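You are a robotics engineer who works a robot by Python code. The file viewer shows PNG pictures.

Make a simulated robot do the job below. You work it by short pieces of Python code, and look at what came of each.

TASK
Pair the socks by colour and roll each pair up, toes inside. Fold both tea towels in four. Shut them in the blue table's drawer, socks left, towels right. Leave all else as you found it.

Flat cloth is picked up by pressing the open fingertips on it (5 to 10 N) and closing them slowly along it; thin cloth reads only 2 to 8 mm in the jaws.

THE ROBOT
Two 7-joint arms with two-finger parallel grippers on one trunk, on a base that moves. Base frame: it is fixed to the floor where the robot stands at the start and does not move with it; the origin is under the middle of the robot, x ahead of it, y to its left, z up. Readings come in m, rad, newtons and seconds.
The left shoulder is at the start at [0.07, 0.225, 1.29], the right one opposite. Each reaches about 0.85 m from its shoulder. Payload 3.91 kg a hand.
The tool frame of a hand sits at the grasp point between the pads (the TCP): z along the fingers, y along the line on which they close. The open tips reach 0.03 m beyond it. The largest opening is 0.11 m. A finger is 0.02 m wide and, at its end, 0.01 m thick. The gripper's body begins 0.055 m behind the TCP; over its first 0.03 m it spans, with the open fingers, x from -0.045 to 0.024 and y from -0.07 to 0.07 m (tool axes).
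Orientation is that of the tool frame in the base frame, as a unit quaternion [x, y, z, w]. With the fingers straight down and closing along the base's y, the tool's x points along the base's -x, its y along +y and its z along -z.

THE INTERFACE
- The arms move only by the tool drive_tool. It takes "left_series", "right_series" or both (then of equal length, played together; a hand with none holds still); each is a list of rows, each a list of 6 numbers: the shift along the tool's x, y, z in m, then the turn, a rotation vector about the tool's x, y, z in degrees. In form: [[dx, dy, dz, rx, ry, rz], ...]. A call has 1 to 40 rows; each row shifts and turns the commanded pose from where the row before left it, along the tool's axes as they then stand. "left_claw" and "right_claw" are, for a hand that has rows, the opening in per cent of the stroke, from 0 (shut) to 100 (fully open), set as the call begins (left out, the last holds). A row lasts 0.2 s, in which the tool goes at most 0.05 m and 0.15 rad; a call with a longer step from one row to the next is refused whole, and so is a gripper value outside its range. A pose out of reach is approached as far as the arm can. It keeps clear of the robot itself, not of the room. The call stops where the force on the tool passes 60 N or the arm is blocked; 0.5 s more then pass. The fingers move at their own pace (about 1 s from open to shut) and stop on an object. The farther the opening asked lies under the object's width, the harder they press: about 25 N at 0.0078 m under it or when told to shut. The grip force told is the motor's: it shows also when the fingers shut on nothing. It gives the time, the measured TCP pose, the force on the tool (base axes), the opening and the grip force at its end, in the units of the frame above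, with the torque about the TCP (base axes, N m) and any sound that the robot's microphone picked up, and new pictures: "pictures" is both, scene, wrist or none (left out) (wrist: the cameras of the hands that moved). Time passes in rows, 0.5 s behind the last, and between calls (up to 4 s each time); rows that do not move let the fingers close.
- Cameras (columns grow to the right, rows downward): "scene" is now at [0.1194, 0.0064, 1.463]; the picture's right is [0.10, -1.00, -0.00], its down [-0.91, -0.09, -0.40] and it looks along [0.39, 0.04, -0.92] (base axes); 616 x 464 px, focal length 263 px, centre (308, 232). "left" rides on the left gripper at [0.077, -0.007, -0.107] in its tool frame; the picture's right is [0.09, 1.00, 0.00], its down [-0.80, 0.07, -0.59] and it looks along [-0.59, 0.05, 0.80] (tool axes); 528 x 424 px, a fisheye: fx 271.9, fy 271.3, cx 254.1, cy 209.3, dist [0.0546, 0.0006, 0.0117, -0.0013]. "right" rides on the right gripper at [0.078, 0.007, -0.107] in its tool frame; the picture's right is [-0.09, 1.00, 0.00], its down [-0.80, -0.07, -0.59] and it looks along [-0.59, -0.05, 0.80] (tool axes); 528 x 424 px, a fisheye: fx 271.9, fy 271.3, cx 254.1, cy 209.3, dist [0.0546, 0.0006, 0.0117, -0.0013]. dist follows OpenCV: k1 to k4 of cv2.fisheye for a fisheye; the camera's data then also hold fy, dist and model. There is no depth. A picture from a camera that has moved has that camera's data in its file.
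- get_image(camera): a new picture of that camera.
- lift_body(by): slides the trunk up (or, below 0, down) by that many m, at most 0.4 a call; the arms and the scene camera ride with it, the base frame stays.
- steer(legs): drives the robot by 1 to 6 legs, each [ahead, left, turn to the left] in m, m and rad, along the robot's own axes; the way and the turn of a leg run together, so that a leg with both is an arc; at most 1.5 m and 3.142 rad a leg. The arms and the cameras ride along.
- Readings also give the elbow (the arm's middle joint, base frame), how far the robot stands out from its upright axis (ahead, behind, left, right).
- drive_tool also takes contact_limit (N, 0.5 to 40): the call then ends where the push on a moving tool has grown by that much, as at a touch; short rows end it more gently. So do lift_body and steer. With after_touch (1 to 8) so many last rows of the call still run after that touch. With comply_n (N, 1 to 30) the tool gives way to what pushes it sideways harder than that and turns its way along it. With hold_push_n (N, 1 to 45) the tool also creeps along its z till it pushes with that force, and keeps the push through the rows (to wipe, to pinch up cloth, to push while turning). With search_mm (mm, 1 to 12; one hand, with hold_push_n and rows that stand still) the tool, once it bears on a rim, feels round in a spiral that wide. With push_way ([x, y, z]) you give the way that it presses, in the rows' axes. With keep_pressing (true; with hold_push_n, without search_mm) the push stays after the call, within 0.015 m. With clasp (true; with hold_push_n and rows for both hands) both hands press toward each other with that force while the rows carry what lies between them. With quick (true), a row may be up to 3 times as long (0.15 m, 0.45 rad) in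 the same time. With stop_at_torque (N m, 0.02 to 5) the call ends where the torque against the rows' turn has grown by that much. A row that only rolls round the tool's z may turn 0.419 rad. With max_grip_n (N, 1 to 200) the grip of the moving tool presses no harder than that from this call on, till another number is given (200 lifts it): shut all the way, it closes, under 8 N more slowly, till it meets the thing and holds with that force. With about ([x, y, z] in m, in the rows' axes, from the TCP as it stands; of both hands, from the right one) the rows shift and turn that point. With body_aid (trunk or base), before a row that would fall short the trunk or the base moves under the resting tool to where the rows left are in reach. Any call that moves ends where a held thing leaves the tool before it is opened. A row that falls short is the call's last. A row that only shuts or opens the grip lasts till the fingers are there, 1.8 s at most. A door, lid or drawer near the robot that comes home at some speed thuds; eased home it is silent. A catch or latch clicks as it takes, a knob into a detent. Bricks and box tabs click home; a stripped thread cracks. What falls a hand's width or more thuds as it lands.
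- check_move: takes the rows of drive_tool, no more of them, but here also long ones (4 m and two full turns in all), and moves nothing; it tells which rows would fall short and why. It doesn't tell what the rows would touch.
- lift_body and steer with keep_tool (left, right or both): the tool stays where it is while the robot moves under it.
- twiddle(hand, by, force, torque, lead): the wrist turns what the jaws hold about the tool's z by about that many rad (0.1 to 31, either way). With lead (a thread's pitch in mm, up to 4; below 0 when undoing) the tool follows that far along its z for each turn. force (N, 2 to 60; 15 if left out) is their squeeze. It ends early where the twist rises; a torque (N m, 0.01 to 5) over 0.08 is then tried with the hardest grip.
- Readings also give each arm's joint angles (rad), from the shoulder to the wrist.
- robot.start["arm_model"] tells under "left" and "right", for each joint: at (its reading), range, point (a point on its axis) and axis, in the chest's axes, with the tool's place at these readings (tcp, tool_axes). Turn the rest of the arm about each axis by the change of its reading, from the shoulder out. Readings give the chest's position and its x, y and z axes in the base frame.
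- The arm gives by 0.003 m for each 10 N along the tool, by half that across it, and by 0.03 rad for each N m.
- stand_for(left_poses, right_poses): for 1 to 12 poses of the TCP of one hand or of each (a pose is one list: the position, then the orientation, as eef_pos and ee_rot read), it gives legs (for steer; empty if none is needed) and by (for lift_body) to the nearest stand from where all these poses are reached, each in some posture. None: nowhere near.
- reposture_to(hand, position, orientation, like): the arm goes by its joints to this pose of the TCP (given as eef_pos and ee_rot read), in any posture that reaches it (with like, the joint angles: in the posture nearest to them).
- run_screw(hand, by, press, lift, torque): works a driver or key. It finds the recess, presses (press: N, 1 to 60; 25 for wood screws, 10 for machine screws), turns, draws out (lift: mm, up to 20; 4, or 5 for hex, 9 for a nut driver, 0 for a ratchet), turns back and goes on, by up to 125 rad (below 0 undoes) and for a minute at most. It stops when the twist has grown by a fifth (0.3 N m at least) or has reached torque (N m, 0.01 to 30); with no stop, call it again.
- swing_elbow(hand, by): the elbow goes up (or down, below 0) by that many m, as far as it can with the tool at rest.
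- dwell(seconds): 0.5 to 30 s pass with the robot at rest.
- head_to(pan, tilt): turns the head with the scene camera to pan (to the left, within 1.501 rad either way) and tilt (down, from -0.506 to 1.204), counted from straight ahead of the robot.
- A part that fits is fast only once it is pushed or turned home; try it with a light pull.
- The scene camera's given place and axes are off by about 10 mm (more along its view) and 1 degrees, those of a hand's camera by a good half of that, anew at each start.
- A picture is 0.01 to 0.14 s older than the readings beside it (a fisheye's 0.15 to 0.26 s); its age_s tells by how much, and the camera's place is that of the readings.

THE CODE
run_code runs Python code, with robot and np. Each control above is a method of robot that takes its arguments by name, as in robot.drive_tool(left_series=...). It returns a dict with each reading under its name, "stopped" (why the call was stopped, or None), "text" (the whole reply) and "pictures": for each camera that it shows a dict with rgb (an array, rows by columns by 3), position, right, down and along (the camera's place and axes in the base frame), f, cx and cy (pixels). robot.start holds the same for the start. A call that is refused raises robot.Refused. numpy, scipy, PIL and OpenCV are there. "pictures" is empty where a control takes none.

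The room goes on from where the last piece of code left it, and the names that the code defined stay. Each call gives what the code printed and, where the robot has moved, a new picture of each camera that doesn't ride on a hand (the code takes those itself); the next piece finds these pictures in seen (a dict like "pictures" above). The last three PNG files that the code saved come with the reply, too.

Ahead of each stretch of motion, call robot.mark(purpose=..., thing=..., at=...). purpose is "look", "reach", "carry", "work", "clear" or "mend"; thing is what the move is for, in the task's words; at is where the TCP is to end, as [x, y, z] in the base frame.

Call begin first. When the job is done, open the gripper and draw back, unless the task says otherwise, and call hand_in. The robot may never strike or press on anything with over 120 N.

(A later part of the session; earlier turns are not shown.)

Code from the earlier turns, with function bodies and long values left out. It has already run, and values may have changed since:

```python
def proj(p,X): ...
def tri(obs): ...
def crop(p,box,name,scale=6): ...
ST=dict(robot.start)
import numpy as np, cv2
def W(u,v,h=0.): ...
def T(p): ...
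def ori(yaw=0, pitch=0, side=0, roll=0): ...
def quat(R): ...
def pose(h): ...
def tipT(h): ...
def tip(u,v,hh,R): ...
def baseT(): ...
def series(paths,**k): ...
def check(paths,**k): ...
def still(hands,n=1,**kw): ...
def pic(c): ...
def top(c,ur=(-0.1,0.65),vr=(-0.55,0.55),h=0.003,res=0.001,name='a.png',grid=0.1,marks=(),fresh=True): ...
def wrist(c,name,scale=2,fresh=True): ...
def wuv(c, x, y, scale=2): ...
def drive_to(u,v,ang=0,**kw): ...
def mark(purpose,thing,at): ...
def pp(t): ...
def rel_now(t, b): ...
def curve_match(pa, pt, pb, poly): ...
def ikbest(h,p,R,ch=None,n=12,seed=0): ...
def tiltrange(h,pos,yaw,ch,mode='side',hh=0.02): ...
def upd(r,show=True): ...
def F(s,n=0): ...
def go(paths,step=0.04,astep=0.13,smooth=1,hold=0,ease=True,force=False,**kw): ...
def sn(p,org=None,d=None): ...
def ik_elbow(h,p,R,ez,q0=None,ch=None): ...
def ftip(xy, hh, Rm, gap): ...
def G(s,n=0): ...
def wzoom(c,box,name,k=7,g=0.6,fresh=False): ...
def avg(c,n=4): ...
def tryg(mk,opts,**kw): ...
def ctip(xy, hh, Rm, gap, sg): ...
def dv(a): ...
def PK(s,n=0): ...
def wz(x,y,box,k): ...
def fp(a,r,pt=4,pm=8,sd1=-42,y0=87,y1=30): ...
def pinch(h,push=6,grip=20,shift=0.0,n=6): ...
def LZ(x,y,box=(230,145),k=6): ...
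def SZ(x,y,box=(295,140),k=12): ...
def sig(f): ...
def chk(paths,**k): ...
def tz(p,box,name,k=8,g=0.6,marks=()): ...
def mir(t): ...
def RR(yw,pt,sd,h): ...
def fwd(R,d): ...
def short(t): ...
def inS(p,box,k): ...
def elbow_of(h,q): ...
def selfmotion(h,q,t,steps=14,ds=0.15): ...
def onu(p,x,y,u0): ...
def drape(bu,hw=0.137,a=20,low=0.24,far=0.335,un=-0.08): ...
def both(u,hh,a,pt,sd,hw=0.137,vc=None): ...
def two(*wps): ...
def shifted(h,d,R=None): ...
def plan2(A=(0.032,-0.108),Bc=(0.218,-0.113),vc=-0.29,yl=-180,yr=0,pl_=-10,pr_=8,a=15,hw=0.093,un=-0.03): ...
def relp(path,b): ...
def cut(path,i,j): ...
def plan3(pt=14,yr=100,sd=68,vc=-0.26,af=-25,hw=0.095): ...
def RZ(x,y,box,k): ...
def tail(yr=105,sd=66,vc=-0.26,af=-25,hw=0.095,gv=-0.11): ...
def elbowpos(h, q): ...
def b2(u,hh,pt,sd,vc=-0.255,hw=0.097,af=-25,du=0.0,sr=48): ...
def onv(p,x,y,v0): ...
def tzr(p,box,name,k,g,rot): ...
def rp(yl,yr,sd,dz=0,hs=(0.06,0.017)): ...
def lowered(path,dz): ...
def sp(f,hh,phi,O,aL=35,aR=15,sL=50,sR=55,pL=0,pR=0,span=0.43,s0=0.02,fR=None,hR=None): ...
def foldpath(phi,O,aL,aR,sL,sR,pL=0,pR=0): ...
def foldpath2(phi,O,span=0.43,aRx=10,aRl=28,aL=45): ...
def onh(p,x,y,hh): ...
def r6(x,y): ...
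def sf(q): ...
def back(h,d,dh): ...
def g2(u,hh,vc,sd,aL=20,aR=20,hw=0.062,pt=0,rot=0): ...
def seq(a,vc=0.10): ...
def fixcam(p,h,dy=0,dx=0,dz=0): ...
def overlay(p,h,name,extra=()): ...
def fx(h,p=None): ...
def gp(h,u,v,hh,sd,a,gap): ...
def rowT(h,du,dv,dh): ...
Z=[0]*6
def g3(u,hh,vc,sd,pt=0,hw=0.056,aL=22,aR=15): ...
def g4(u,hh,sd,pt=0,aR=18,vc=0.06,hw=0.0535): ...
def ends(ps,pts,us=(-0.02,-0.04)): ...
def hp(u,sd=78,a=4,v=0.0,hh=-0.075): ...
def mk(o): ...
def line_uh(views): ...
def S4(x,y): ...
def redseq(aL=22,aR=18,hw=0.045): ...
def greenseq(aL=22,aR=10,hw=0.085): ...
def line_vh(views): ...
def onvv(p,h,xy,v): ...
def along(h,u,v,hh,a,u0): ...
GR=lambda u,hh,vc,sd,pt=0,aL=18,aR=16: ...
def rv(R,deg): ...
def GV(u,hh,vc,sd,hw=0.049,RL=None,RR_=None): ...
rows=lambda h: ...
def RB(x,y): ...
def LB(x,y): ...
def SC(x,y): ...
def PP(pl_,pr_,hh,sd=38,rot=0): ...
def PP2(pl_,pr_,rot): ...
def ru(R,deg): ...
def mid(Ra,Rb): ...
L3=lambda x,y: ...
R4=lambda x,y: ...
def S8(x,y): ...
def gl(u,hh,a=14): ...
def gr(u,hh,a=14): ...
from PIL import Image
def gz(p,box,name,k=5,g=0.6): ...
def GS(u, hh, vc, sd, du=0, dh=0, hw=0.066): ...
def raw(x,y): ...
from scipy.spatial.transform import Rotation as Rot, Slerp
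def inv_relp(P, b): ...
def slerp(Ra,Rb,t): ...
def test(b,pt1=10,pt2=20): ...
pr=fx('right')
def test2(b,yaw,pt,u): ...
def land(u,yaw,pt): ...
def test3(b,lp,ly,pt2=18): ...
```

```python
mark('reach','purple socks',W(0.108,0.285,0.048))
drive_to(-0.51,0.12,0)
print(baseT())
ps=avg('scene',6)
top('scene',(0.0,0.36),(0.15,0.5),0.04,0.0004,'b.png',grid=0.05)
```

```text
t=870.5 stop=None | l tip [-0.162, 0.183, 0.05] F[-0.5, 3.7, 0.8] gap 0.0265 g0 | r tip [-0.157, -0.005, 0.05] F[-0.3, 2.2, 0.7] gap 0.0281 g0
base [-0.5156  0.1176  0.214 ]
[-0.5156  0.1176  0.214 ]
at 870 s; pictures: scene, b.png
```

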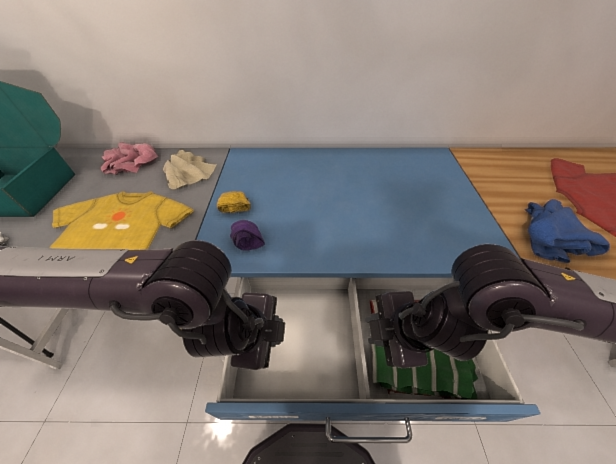

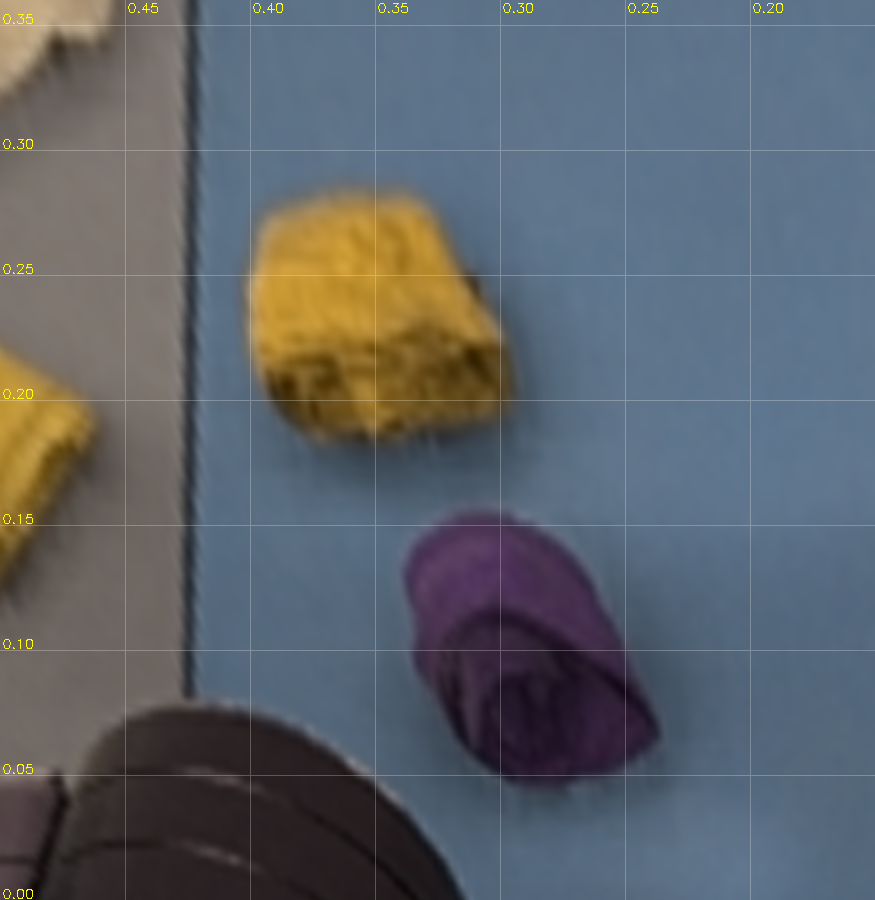

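```python
cur=pose('left'); Rg=ori(12,5,0)
A=tip(0.09,0.285,0.10,Rg)
m=((cur[0]+A[0])/2+np.array([0,0,0.035]),slerp(cur[1],Rg,0.55))
cr=pose('right')
Rr=GS(0,0,0,35)['right'][1]
B=tip(-0.15,-0.20,0.06,Rr)
mb=((cr[0]+B[0])/2,slerp(cr[1],Rr,0.5))
path={'left':[m,A],'right':[mb,B]}
print(chk(path,step=0.04,astep=0.13))
go(path,step=0.04,astep=0.13,left_claw=100)
wrist('left','a.png')
```

```text
right hand would fall short: row 9 (row 9: joint 4 at its end (1 is at the shoulder); short by 0.006 m and 0.017 rad; another posture of the arm reaches the last pose; with body_aid the robot looks for a place from which the rows are in reach)
Traceback (most recent call last):
  File "code375", line 11, in <module>
    go(path,step=0.04,astep=0.13,left_claw=100)
    ~~^^^^^^^^^^^^^^^^^^^^^^^^^^^^^^^^^^^^^^^^^
  File "code22", line 7, in go
    if 'every row' not in r['text']: raise RuntimeError('not moved: '+r['text'])
                                     ^^^^^^^^^^^^^^^^^^^^^^^^^^^^^^^^^^^^^^^^^^^
RuntimeError: not moved: right hand would fall short: row 9 (row 9: joint 4 at its end (1 is at the shoulder); short by 0.006 m and 0.017 rad; another posture of the arm reaches the last pose; with body_aid the robot looks for a place from which the rows are in reach)
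at 870 s; pictures: scene
```

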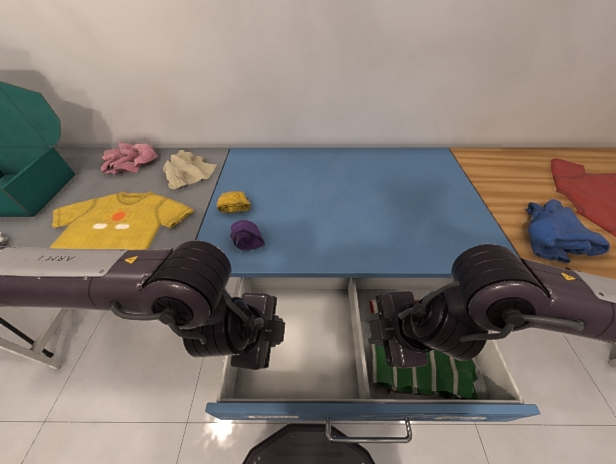

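```python
B=tip(-0.09,-0.19,0.06,Rr)
mb=((cr[0]+B[0])/2,slerp(cr[1],Rr,0.5))
path={'left':[m,A],'right':[mb,B]}
go(path,step=0.04,astep=0.13,left_claw=100)
wrist('left','a.png')
```

```text
t=874.8 stop=None | l tip [0.091, 0.285, 0.1] F[-0.9, 1.3, -1.4] gap 0.1100 g0 | r tip [-0.09, -0.19, 0.059] F[0.1, 3.5, 0.8] gap 0.0281 g0
at 875 s; pictures: scene, a.png
```

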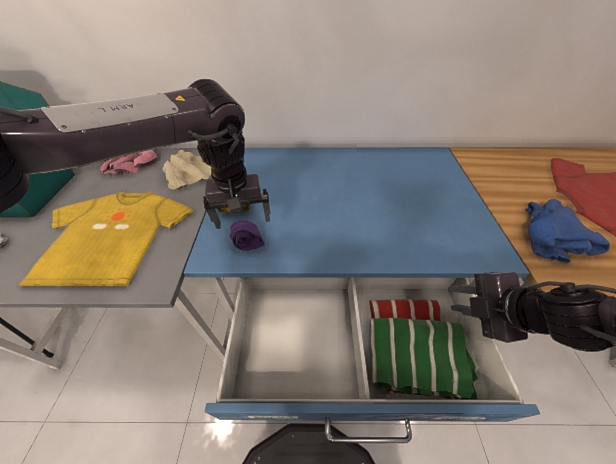

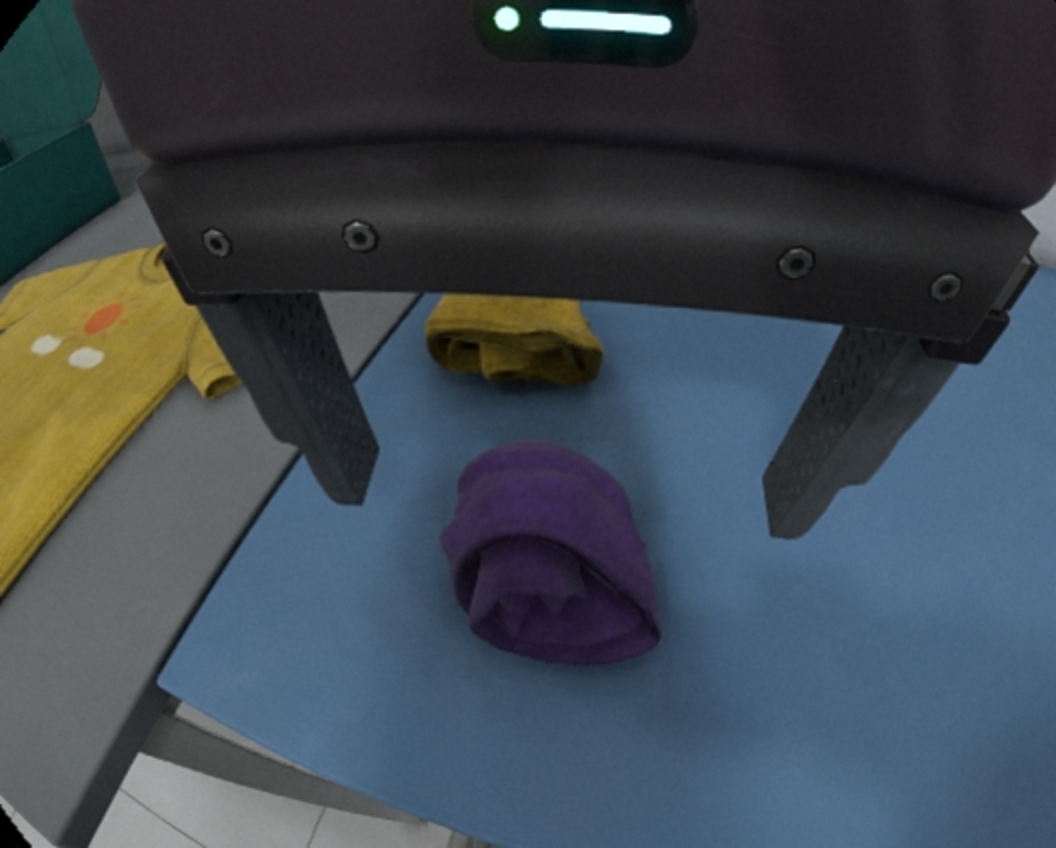

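```python
pl=fx('left',avg('left',5))
print('near bottom',onh(pl,*raw(580,662),0.011),'right',onh(pl,*raw(660,635),0.022),'left',onh(pl,*raw(443,540),0.045),'fartop',onh(pl,*raw(535,442),0.07),onh(pl,*raw(535,442),0.06),'neartop',onh(pl,*raw(520,532),0.07),onh(pl,*raw(520,532),0.06))
print('yellow',onh(pl,*raw(427,345),0.035),onh(pl,*raw(602,360),0.03),onh(pl,*raw(520,385),0.011))
from PIL import ImageDraw
def showplan(pl,poses,gap,name,g=0.7):
    a=(np.clip(pl['rgb'][::-1,::-1].astype(float)/255,0,1)**g*255).astype(np.uint8)
    im=Image.fromarray(a).resize((1056,848),Image.BICUBIC); d=ImageDraw.Draw(im)
    for P_ in poses:
        for s in (-1,1):
            pts=[]
            for x,z in [(-0.01,0.0),(-0.01,0.03),(0.01,0.03),(0.01,0.0)]:
                q=P_[0]+P_[1]@np.array([x,s*gap/2,z]); uv=proj(pl,q)
                pts.append(((527.5-uv[0])*2,(423.5-uv[1])*2))
            d.line(pts,fill=(255,255,0),width=2)
    im.save(name)
G=tip(0.107,0.288,0.018,ori(12,5,0))
showplan(pl,[G],0.11,'a.png')
```

```text
near bottom [0.0716 0.27   0.011 ] right [0.0875 0.2419 0.022 ] left [0.092  0.3328 0.045 ] fartop [0.1306 0.307  0.07  ] [0.1385 0.3097 0.06  ] neartop [0.0911 0.2998 0.07  ] [0.0966 0.302  0.06  ]
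yellow [0.2082 0.3964 0.035 ] [0.2299 0.3003 0.03  ] [0.2158 0.3441 0.011 ]
at 875 s; pictures: a.png
```

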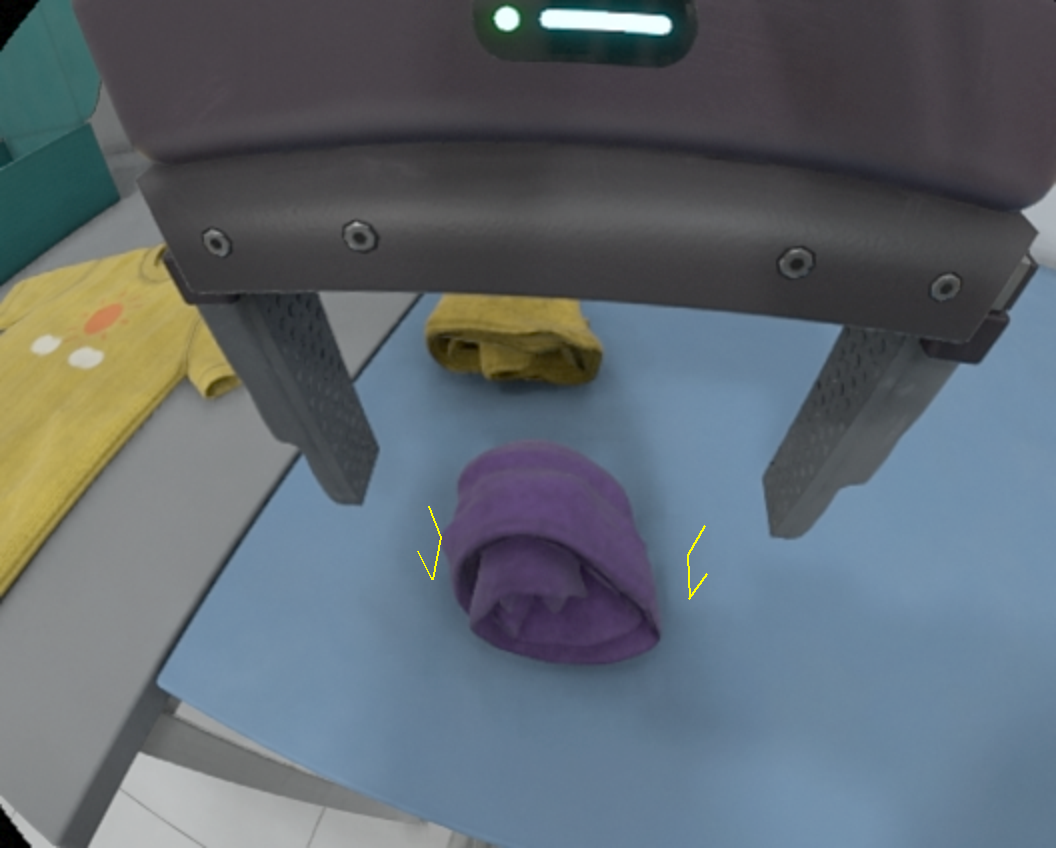

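```python
print(ST['time_s'],tipT('left'),tipT('right'),baseT(),ST['left_finger_gap'])
pl=fx('left',avg('left',4))
print(T(pl['position']))
G=tip(0.110,0.290,0.018,ori(12,5,0))
showplan(pl,[G],0.11,'a.png')
```

```text
874.8 [0.0908 0.2849 0.1001] [-0.0897 -0.1896  0.0595] [-0.5156  0.1177  0.214 ] 0.11
[0.0037 0.2646 0.2298]
at 875 s; pictures: a.png
```

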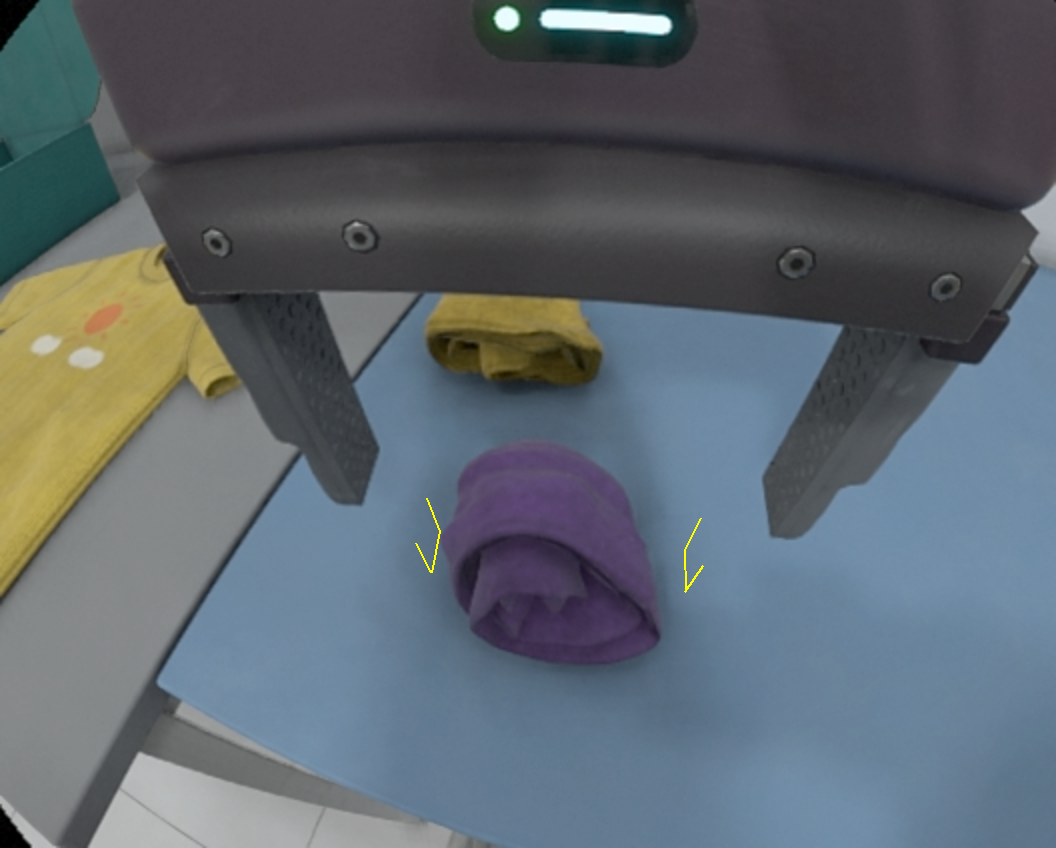

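```python
mark('reach','purple socks',W(0.104,0.289,0.048))
Rg=ori(12,5,0)
go({'left':[tip(0.100,0.288,0.07,Rg),tip(0.107,0.290,0.018,Rg)]},step=0.018,astep=0.1)
wrist('left','a.png')
```

```text
t=876.5 stop=None | l tip [0.107, 0.29, 0.018] F[-1.0, 3.0, 0.7] gap 0.1100 g0 | r tip [-0.09, -0.19, 0.059] F[0.3, 3.4, 1.5] gap 0.0281 g0
at 876 s; pictures: scene, a.png
```

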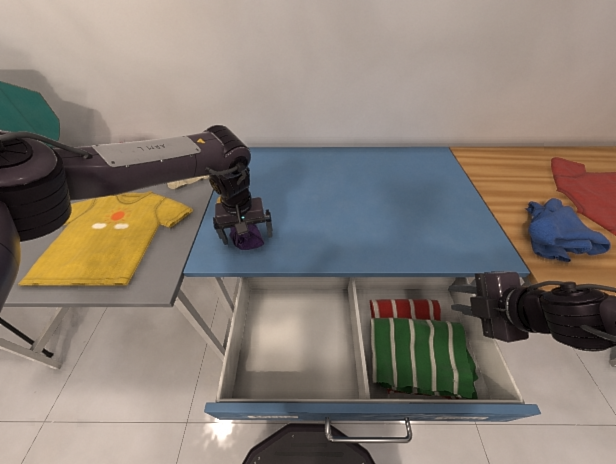

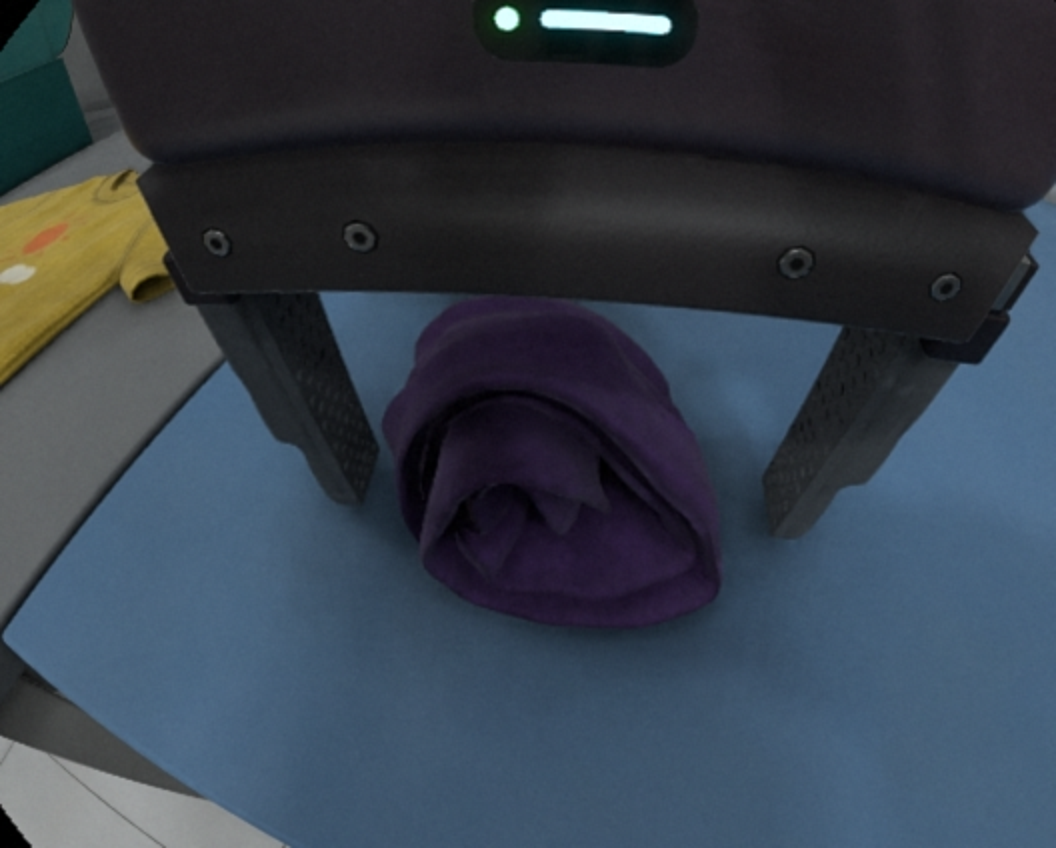

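```python
r=robot.drive_tool(left_series=[Z]*5,left_claw=25,max_grip_n=12); upd(r)
wrist('left','a.png')
```

```text
t=881.8 stop=None | l tip [0.107, 0.29, 0.018] F[-0.3, 2.7, 0.2] gap 0.0276 g1 | r tip [-0.09, -0.19, 0.059] F[0.2, 3.3, 1.6] gap 0.0281 g0
    {'left_mean force': [-1.1, 2.76, 0.16], 'right_mean force': [-0.97, 3.26, 1.57]}
at 882 s; pictures: scene, a.png
```

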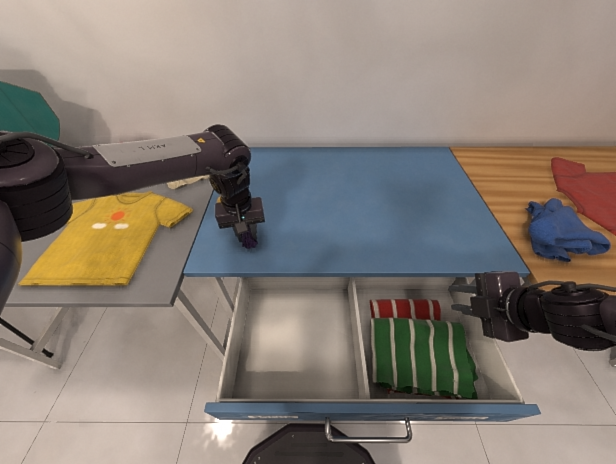

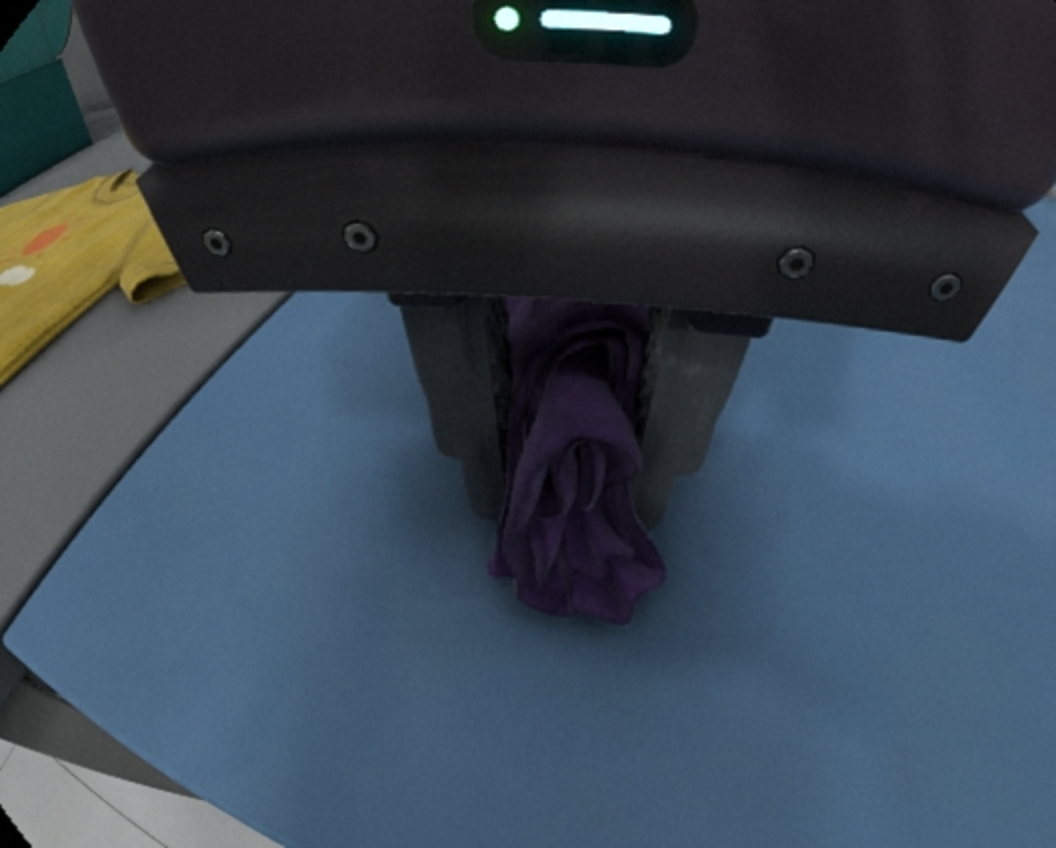

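```python
mark('carry','purple socks',W(-0.16,0.13,-0.08))
path={'left':[tip(0.10,0.288,0.07,Rg),tip(0.0,0.22,0.10,ori(4,3,-10)),tip(-0.13,0.11,0.06,ori(-8,-2,-25)),tip(-0.163,0.08,-0.03,ori(-12,-4,-36))]}
rest={'left':path['left']+[tip(-0.16,0.09,-0.07,ori(-12,-4,-44)),tip(-0.155,0.125,-0.088,ori(-12,-4,-44)),tip(-0.155,0.125,-0.108,ori(-12,-4,-12)),tip(-0.155,0.10,0.03,ori(-8,0,-8))]}
print(chk(rest,step=0.04,astep=0.13))
```

```text
every row is in reach
at 882 s; pictures: scene
```

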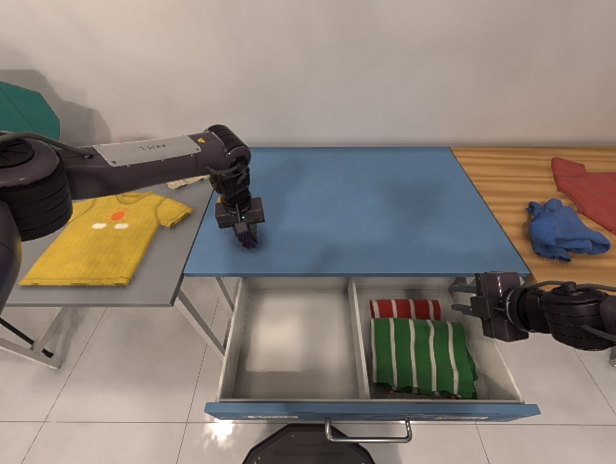

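```python
go(path,step=0.025,astep=0.1)
wrist('left','a.png')
p=avg('scene',4); crop(p,(200,260,400,430),'b.png',5)
```

```text
t=886.1 stop=None | l tip [-0.164, 0.08, -0.03] F[0.3, 2.1, -1.8] gap 0.0273 g0 | r tip [-0.09, -0.19, 0.059] F[-0.7, 2.5, 2.4] gap 0.0281 g0
at 889 s; pictures: scene, a.png, b.png
```

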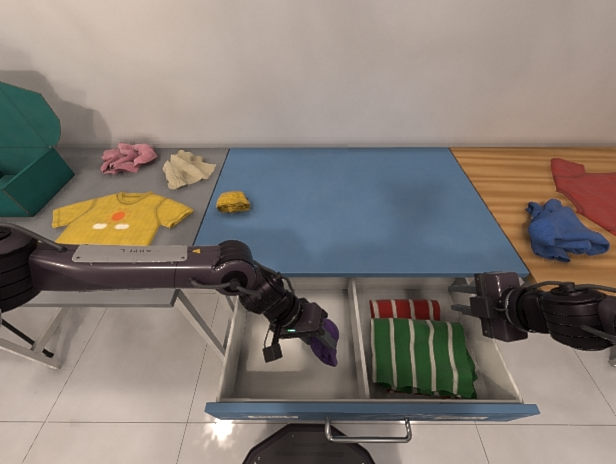

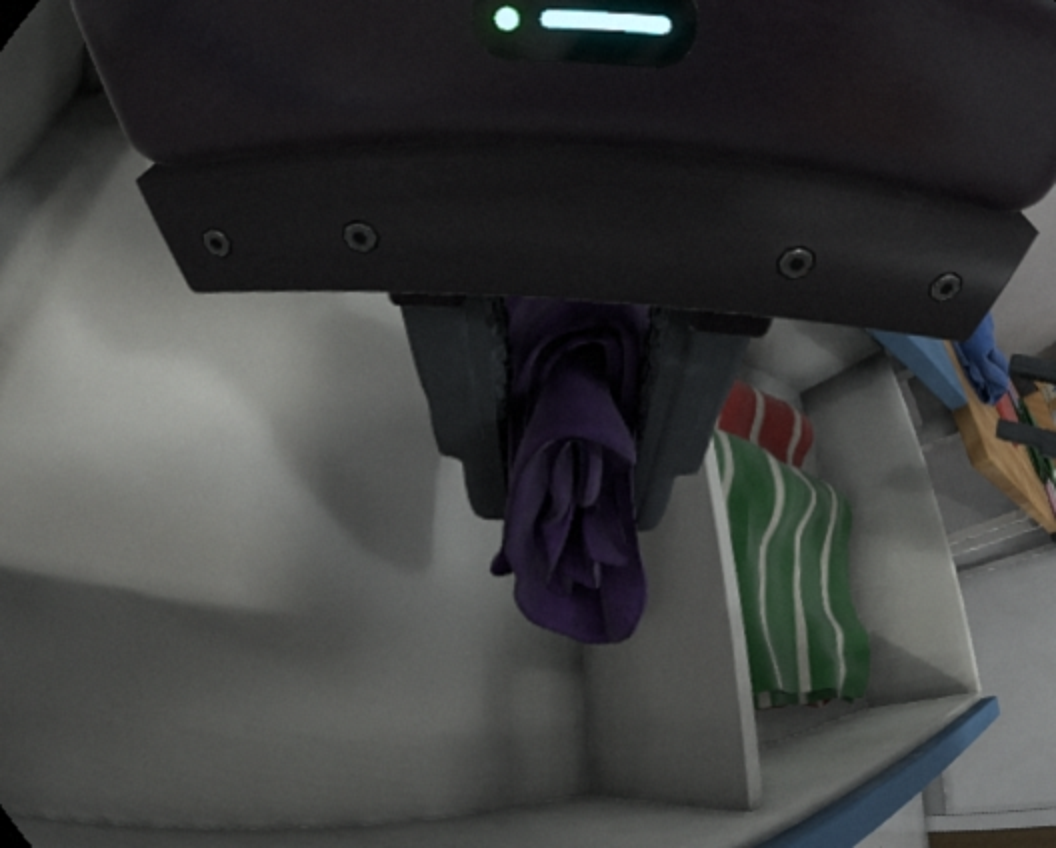

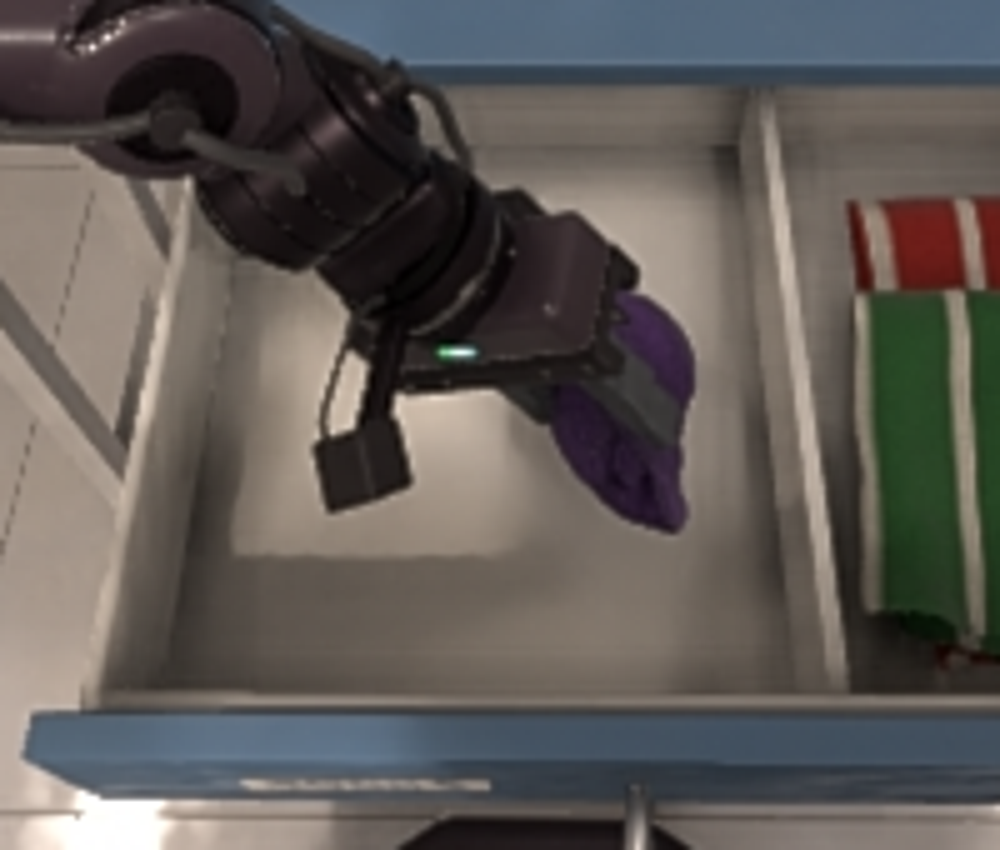

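```python
Rt=ori(-12,-4,-44); q=ctip((-0.158,0.115),-0.106,Rt,0.027,1)
for y in (0.0135,0.0235): print(T(q[0]+q[1]@np.array([0,y,0.03])))
q=ctip((-0.158,0.115),-0.106,ori(-12,-4,-20),0.027,1)
for y in (0.0135,0.0235): print(T(q[0]+q[1]@np.array([0,y,0.03])))
def ft(u,v,hh,R,gap=0.027):
    # pose with the inner tip edge of the +y finger at (u,v,hh)
    return (W(u,v,hh)-R@np.array([0,gap/2,0.03]),R)
pathL={'left':[ft(-0.164,0.088,-0.080,ori(-12,-4,-42)),ft(-0.160,0.110,-0.104,ori(-12,-4,-44)),ft(-0.156,0.135,-0.109,ori(-12,-4,-40)),ft(-0.154,0.146,-0.112,ori(-12,-4,-24))]}
print(chk(pathL,step=0.012,astep=0.08))
```

```text
[-0.158  0.115 -0.106]
[-0.157   0.1221 -0.1129]
[-0.158  0.115 -0.106]
[-0.1563  0.1242 -0.1094]
every row is in reach
at 892 s; pictures: scene
```

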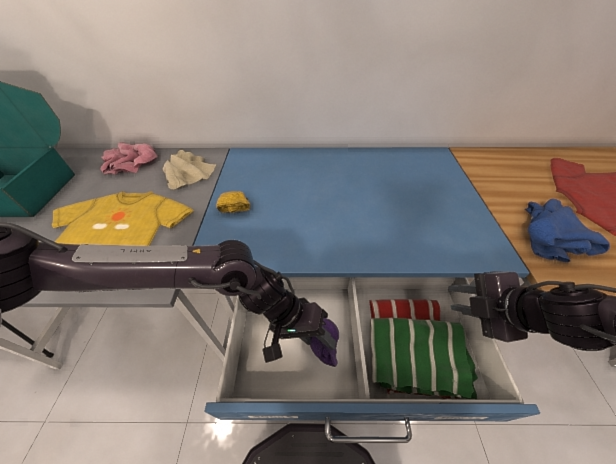

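```python
go(pathL,step=0.012,astep=0.08)
wrist('left','a.png')
p=avg('scene',4); crop(p,(200,260,400,430),'b.png',5)
```

```text
t=894.5 stop=None | l tip [-0.156, 0.134, -0.107] F[1.3, 0.7, -0.2] gap 0.0273 g0 | r tip [-0.09, -0.19, 0.059] F[-0.3, 3.0, 3.0] gap 0.0281 g0
at 895 s; pictures: scene, a.png, b.png
```

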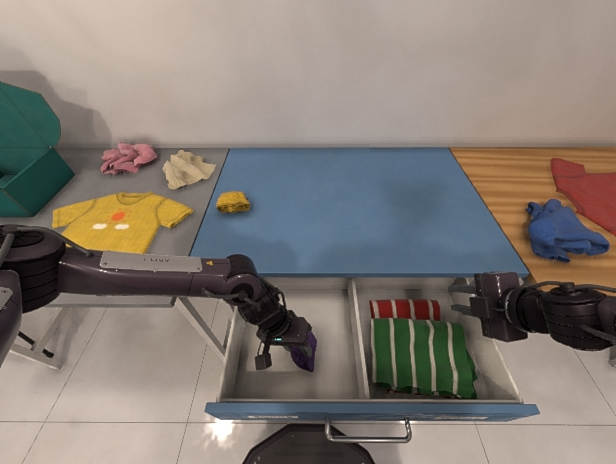

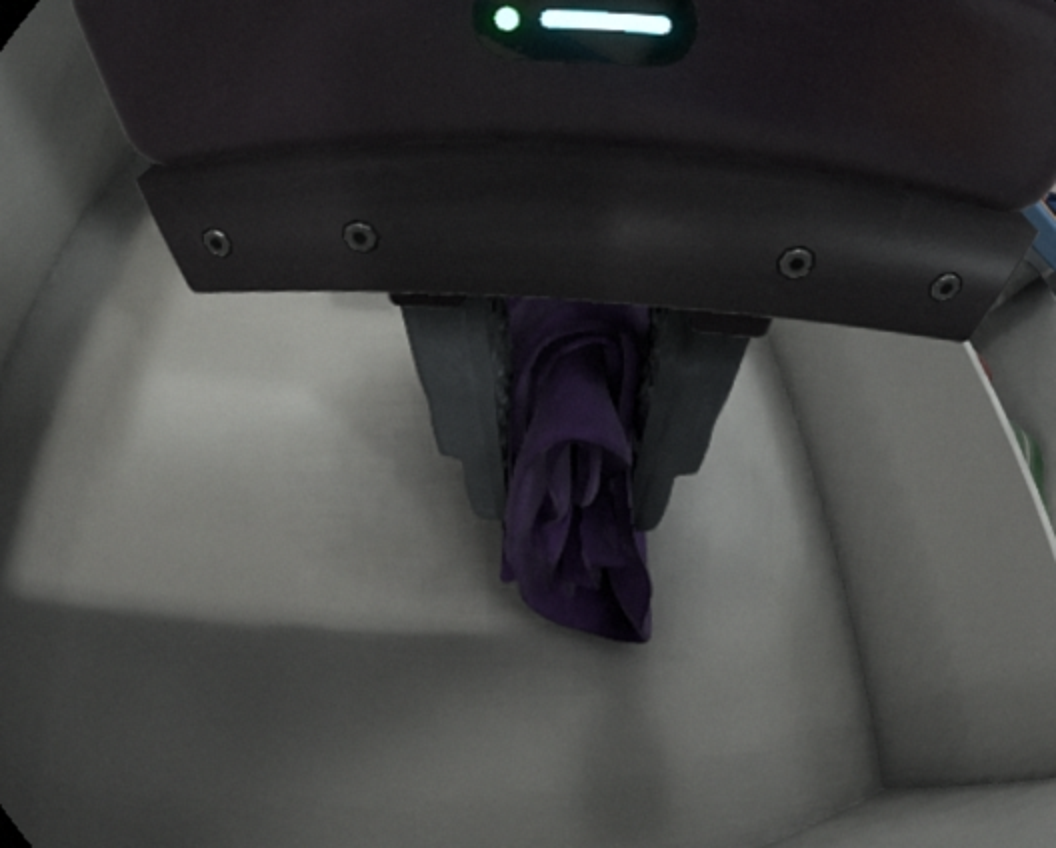

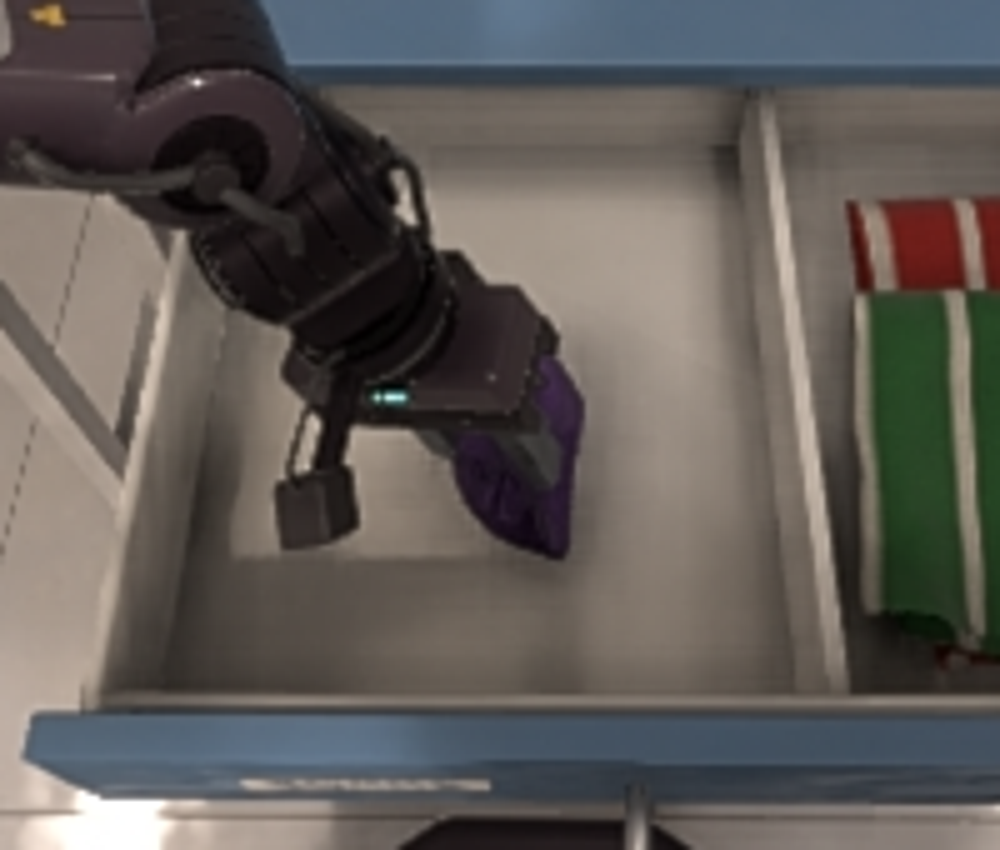

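```python
mark('clear','purple socks',W(-0.15,0.13,0.04))
r=robot.drive_tool(left_series=[[0,-0.010,0,0,0,0]]*3+[Z],left_claw=80); upd(r)
wrist('left','a.png')
p=avg('scene',4); crop(p,(200,260,400,430),'b.png',5)
```

```text
t=895.7 stop=None | l tip [-0.161, 0.107, -0.094] F[0.5, 1.3, -0.3] gap 0.0884 g0 | r tip [-0.09, -0.19, 0.059] F[-0.3, 3.1, 2.9] gap 0.0281 g0
at 897 s; pictures: scene, a.png, b.png
```

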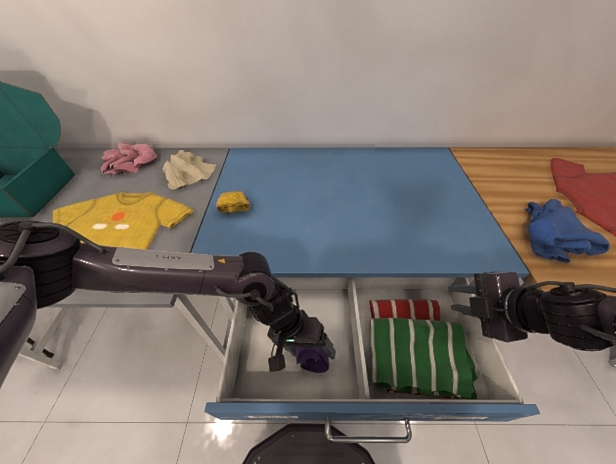

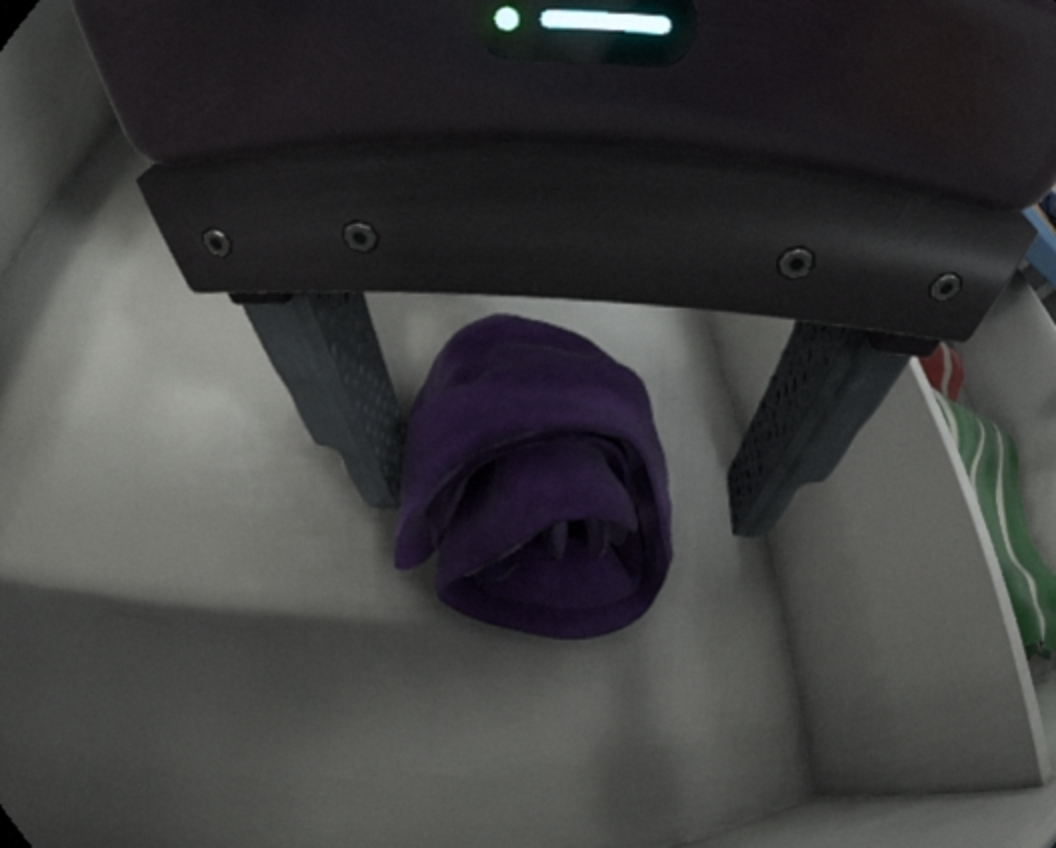

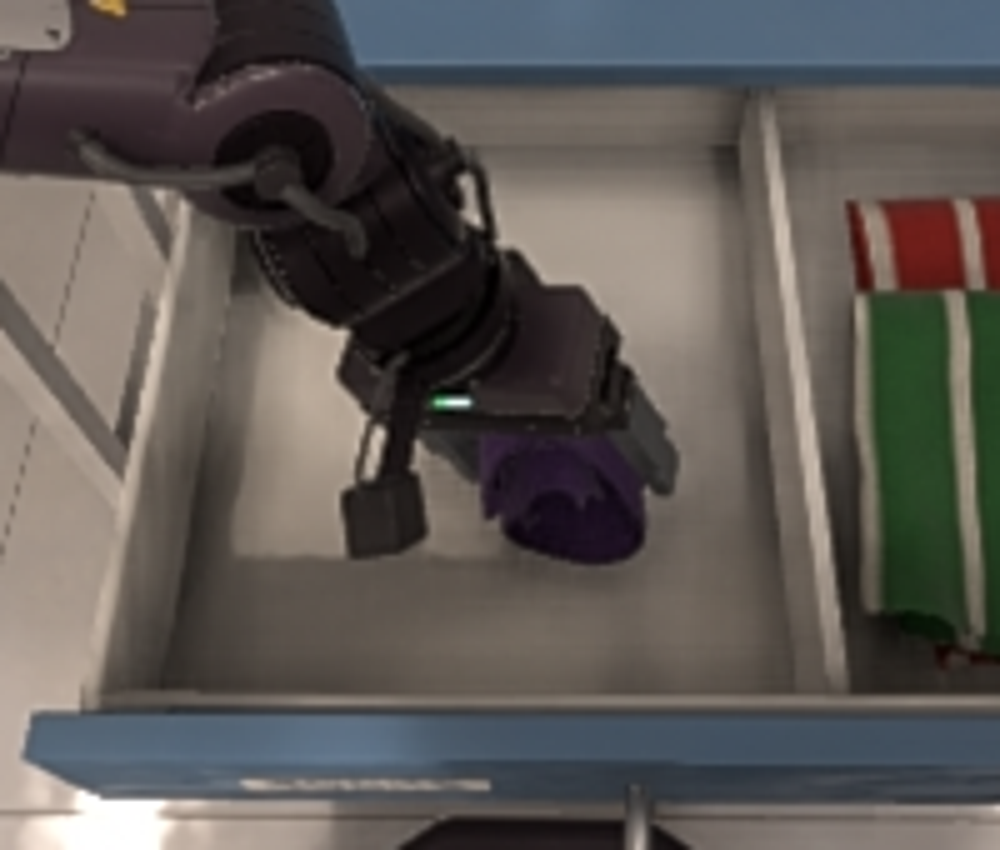

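```python
pl=fx('left',avg('left',8)); ps=avg('scene',8)
gz(pl,(170,145,360,335),'a.png',k=5,g=0.5)
a=np.clip(ps['rgb'][335:380,285:340].astype(float)/255,0,1)**0.55
Image.fromarray((a*255).astype(np.uint8)).resize((55*16,45*16),Image.BICUBIC).save('b.png')
X,e=tri([(pl,*raw(400,568)),(ps,200+490/5-0.5,260+517/5-0.5)]); print(T(X),e)
X,e=tri([(pl,*raw(437,593)),(ps,200+502/5-0.5,260+528/5-0.5)]); print(T(X),e)
for hh in (-0.12,-0.11,-0.10): print(onh(pl,*raw(400,568),hh),onh(pl,*raw(437,593),hh),onh(pl,*raw(570,638),hh))
P_=pose('left'); print(T(P_[0]+P_[1]@np.array([0.01,0.044,0.03])))
```

```text
[-0.1743  0.1455 -0.1485] [array([ 0.5, -4.8]), array([ 0.1, -1.5])]
[-0.1866  0.1381 -0.1243] [array([ 0.9, -4. ]), array([ 0.2, -1.1])]
[-0.178   0.1495 -0.12  ] [-0.185   0.1385 -0.12  ] [-0.1989  0.0966 -0.12  ]
[-0.1805  0.1511 -0.11  ] [-0.1871  0.1407 -0.11  ] [-0.2001  0.1016 -0.11  ]
[-0.183   0.1526 -0.1   ] [-0.1891  0.143  -0.1   ] [-0.2012  0.1065 -0.1   ]
[-0.1635  0.1487 -0.1108]
at 897 s; pictures: a.png, b.png
```

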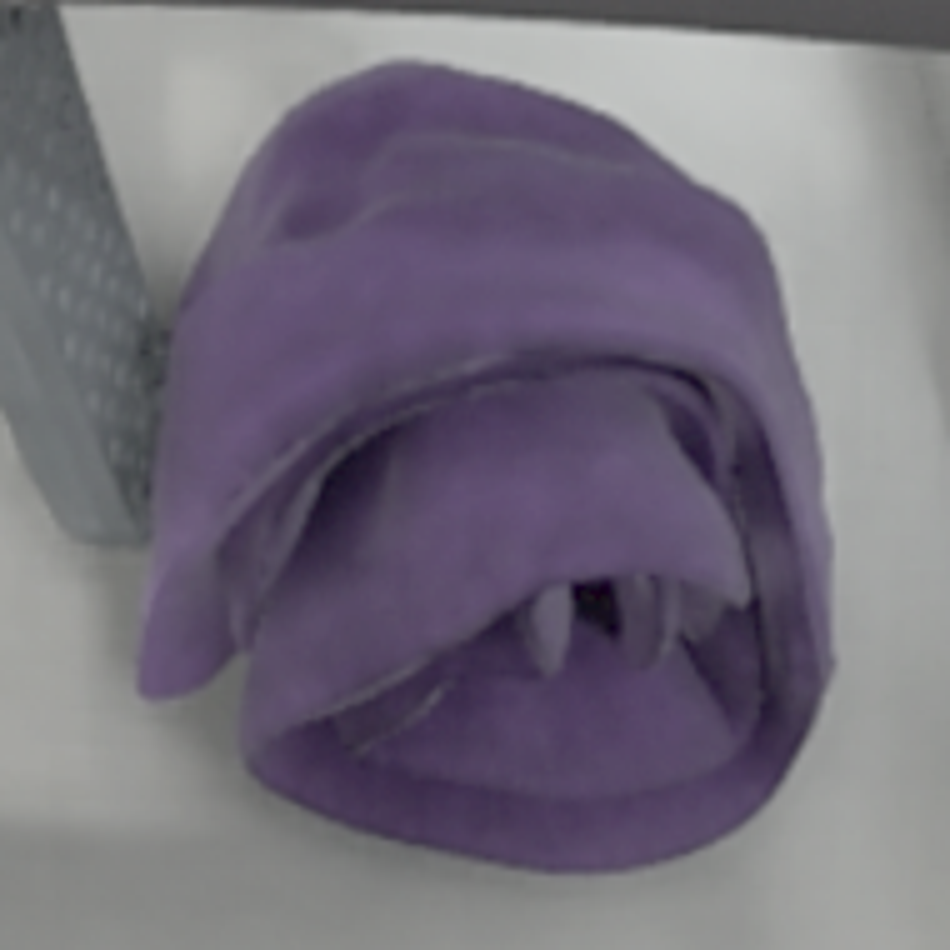

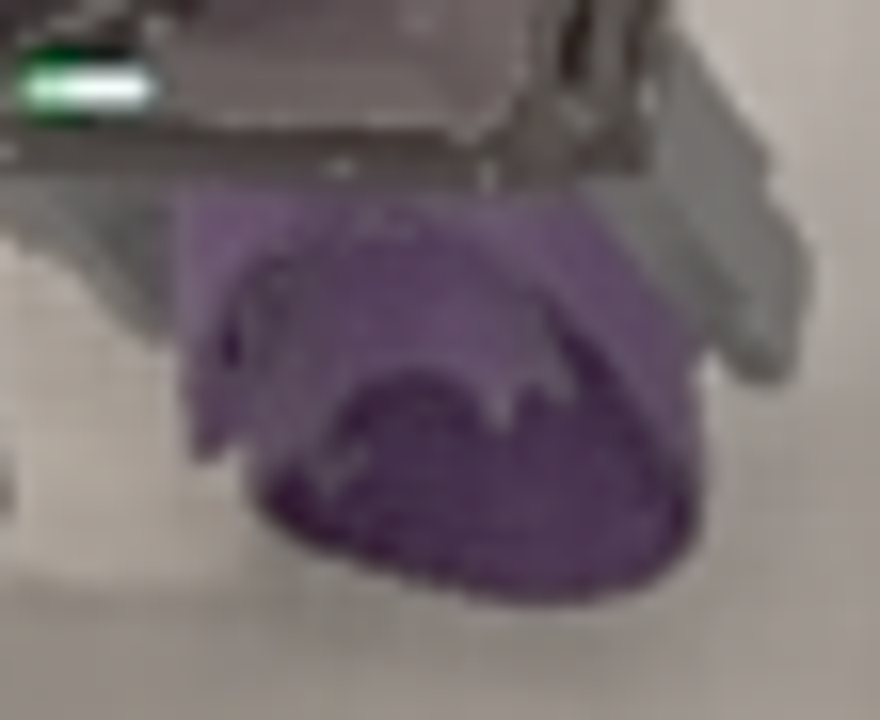

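```python
L=[rowT('left',0.0005,0.004,0.002)]*2+[rowT('left',0.001,0.004,0.008)]*3
r=robot.drive_tool(left_series=L,left_claw=92); upd(r)
pl=fx('left',avg('left',6)); ps=avg('scene',8)
gz(pl,(170,160,370,360),'a.png',k=5,g=0.5)
a=np.clip(ps['rgb'][335:380,285:340].astype(float)/255,0,1)**0.55
Image.fromarray((a*255).astype(np.uint8)).resize((55*16,45*16),Image.BICUBIC).save('b.png')
```

```text
t=898.0 stop=None | l tip [-0.156, 0.127, -0.067] F[0.3, 1.0, 1.2] gap 0.1014 g0 | r tip [-0.09, -0.19, 0.059] F[-0.9, 3.5, 3.0] gap 0.0281 g0
at 898 s; pictures: scene, a.png, b.png
```

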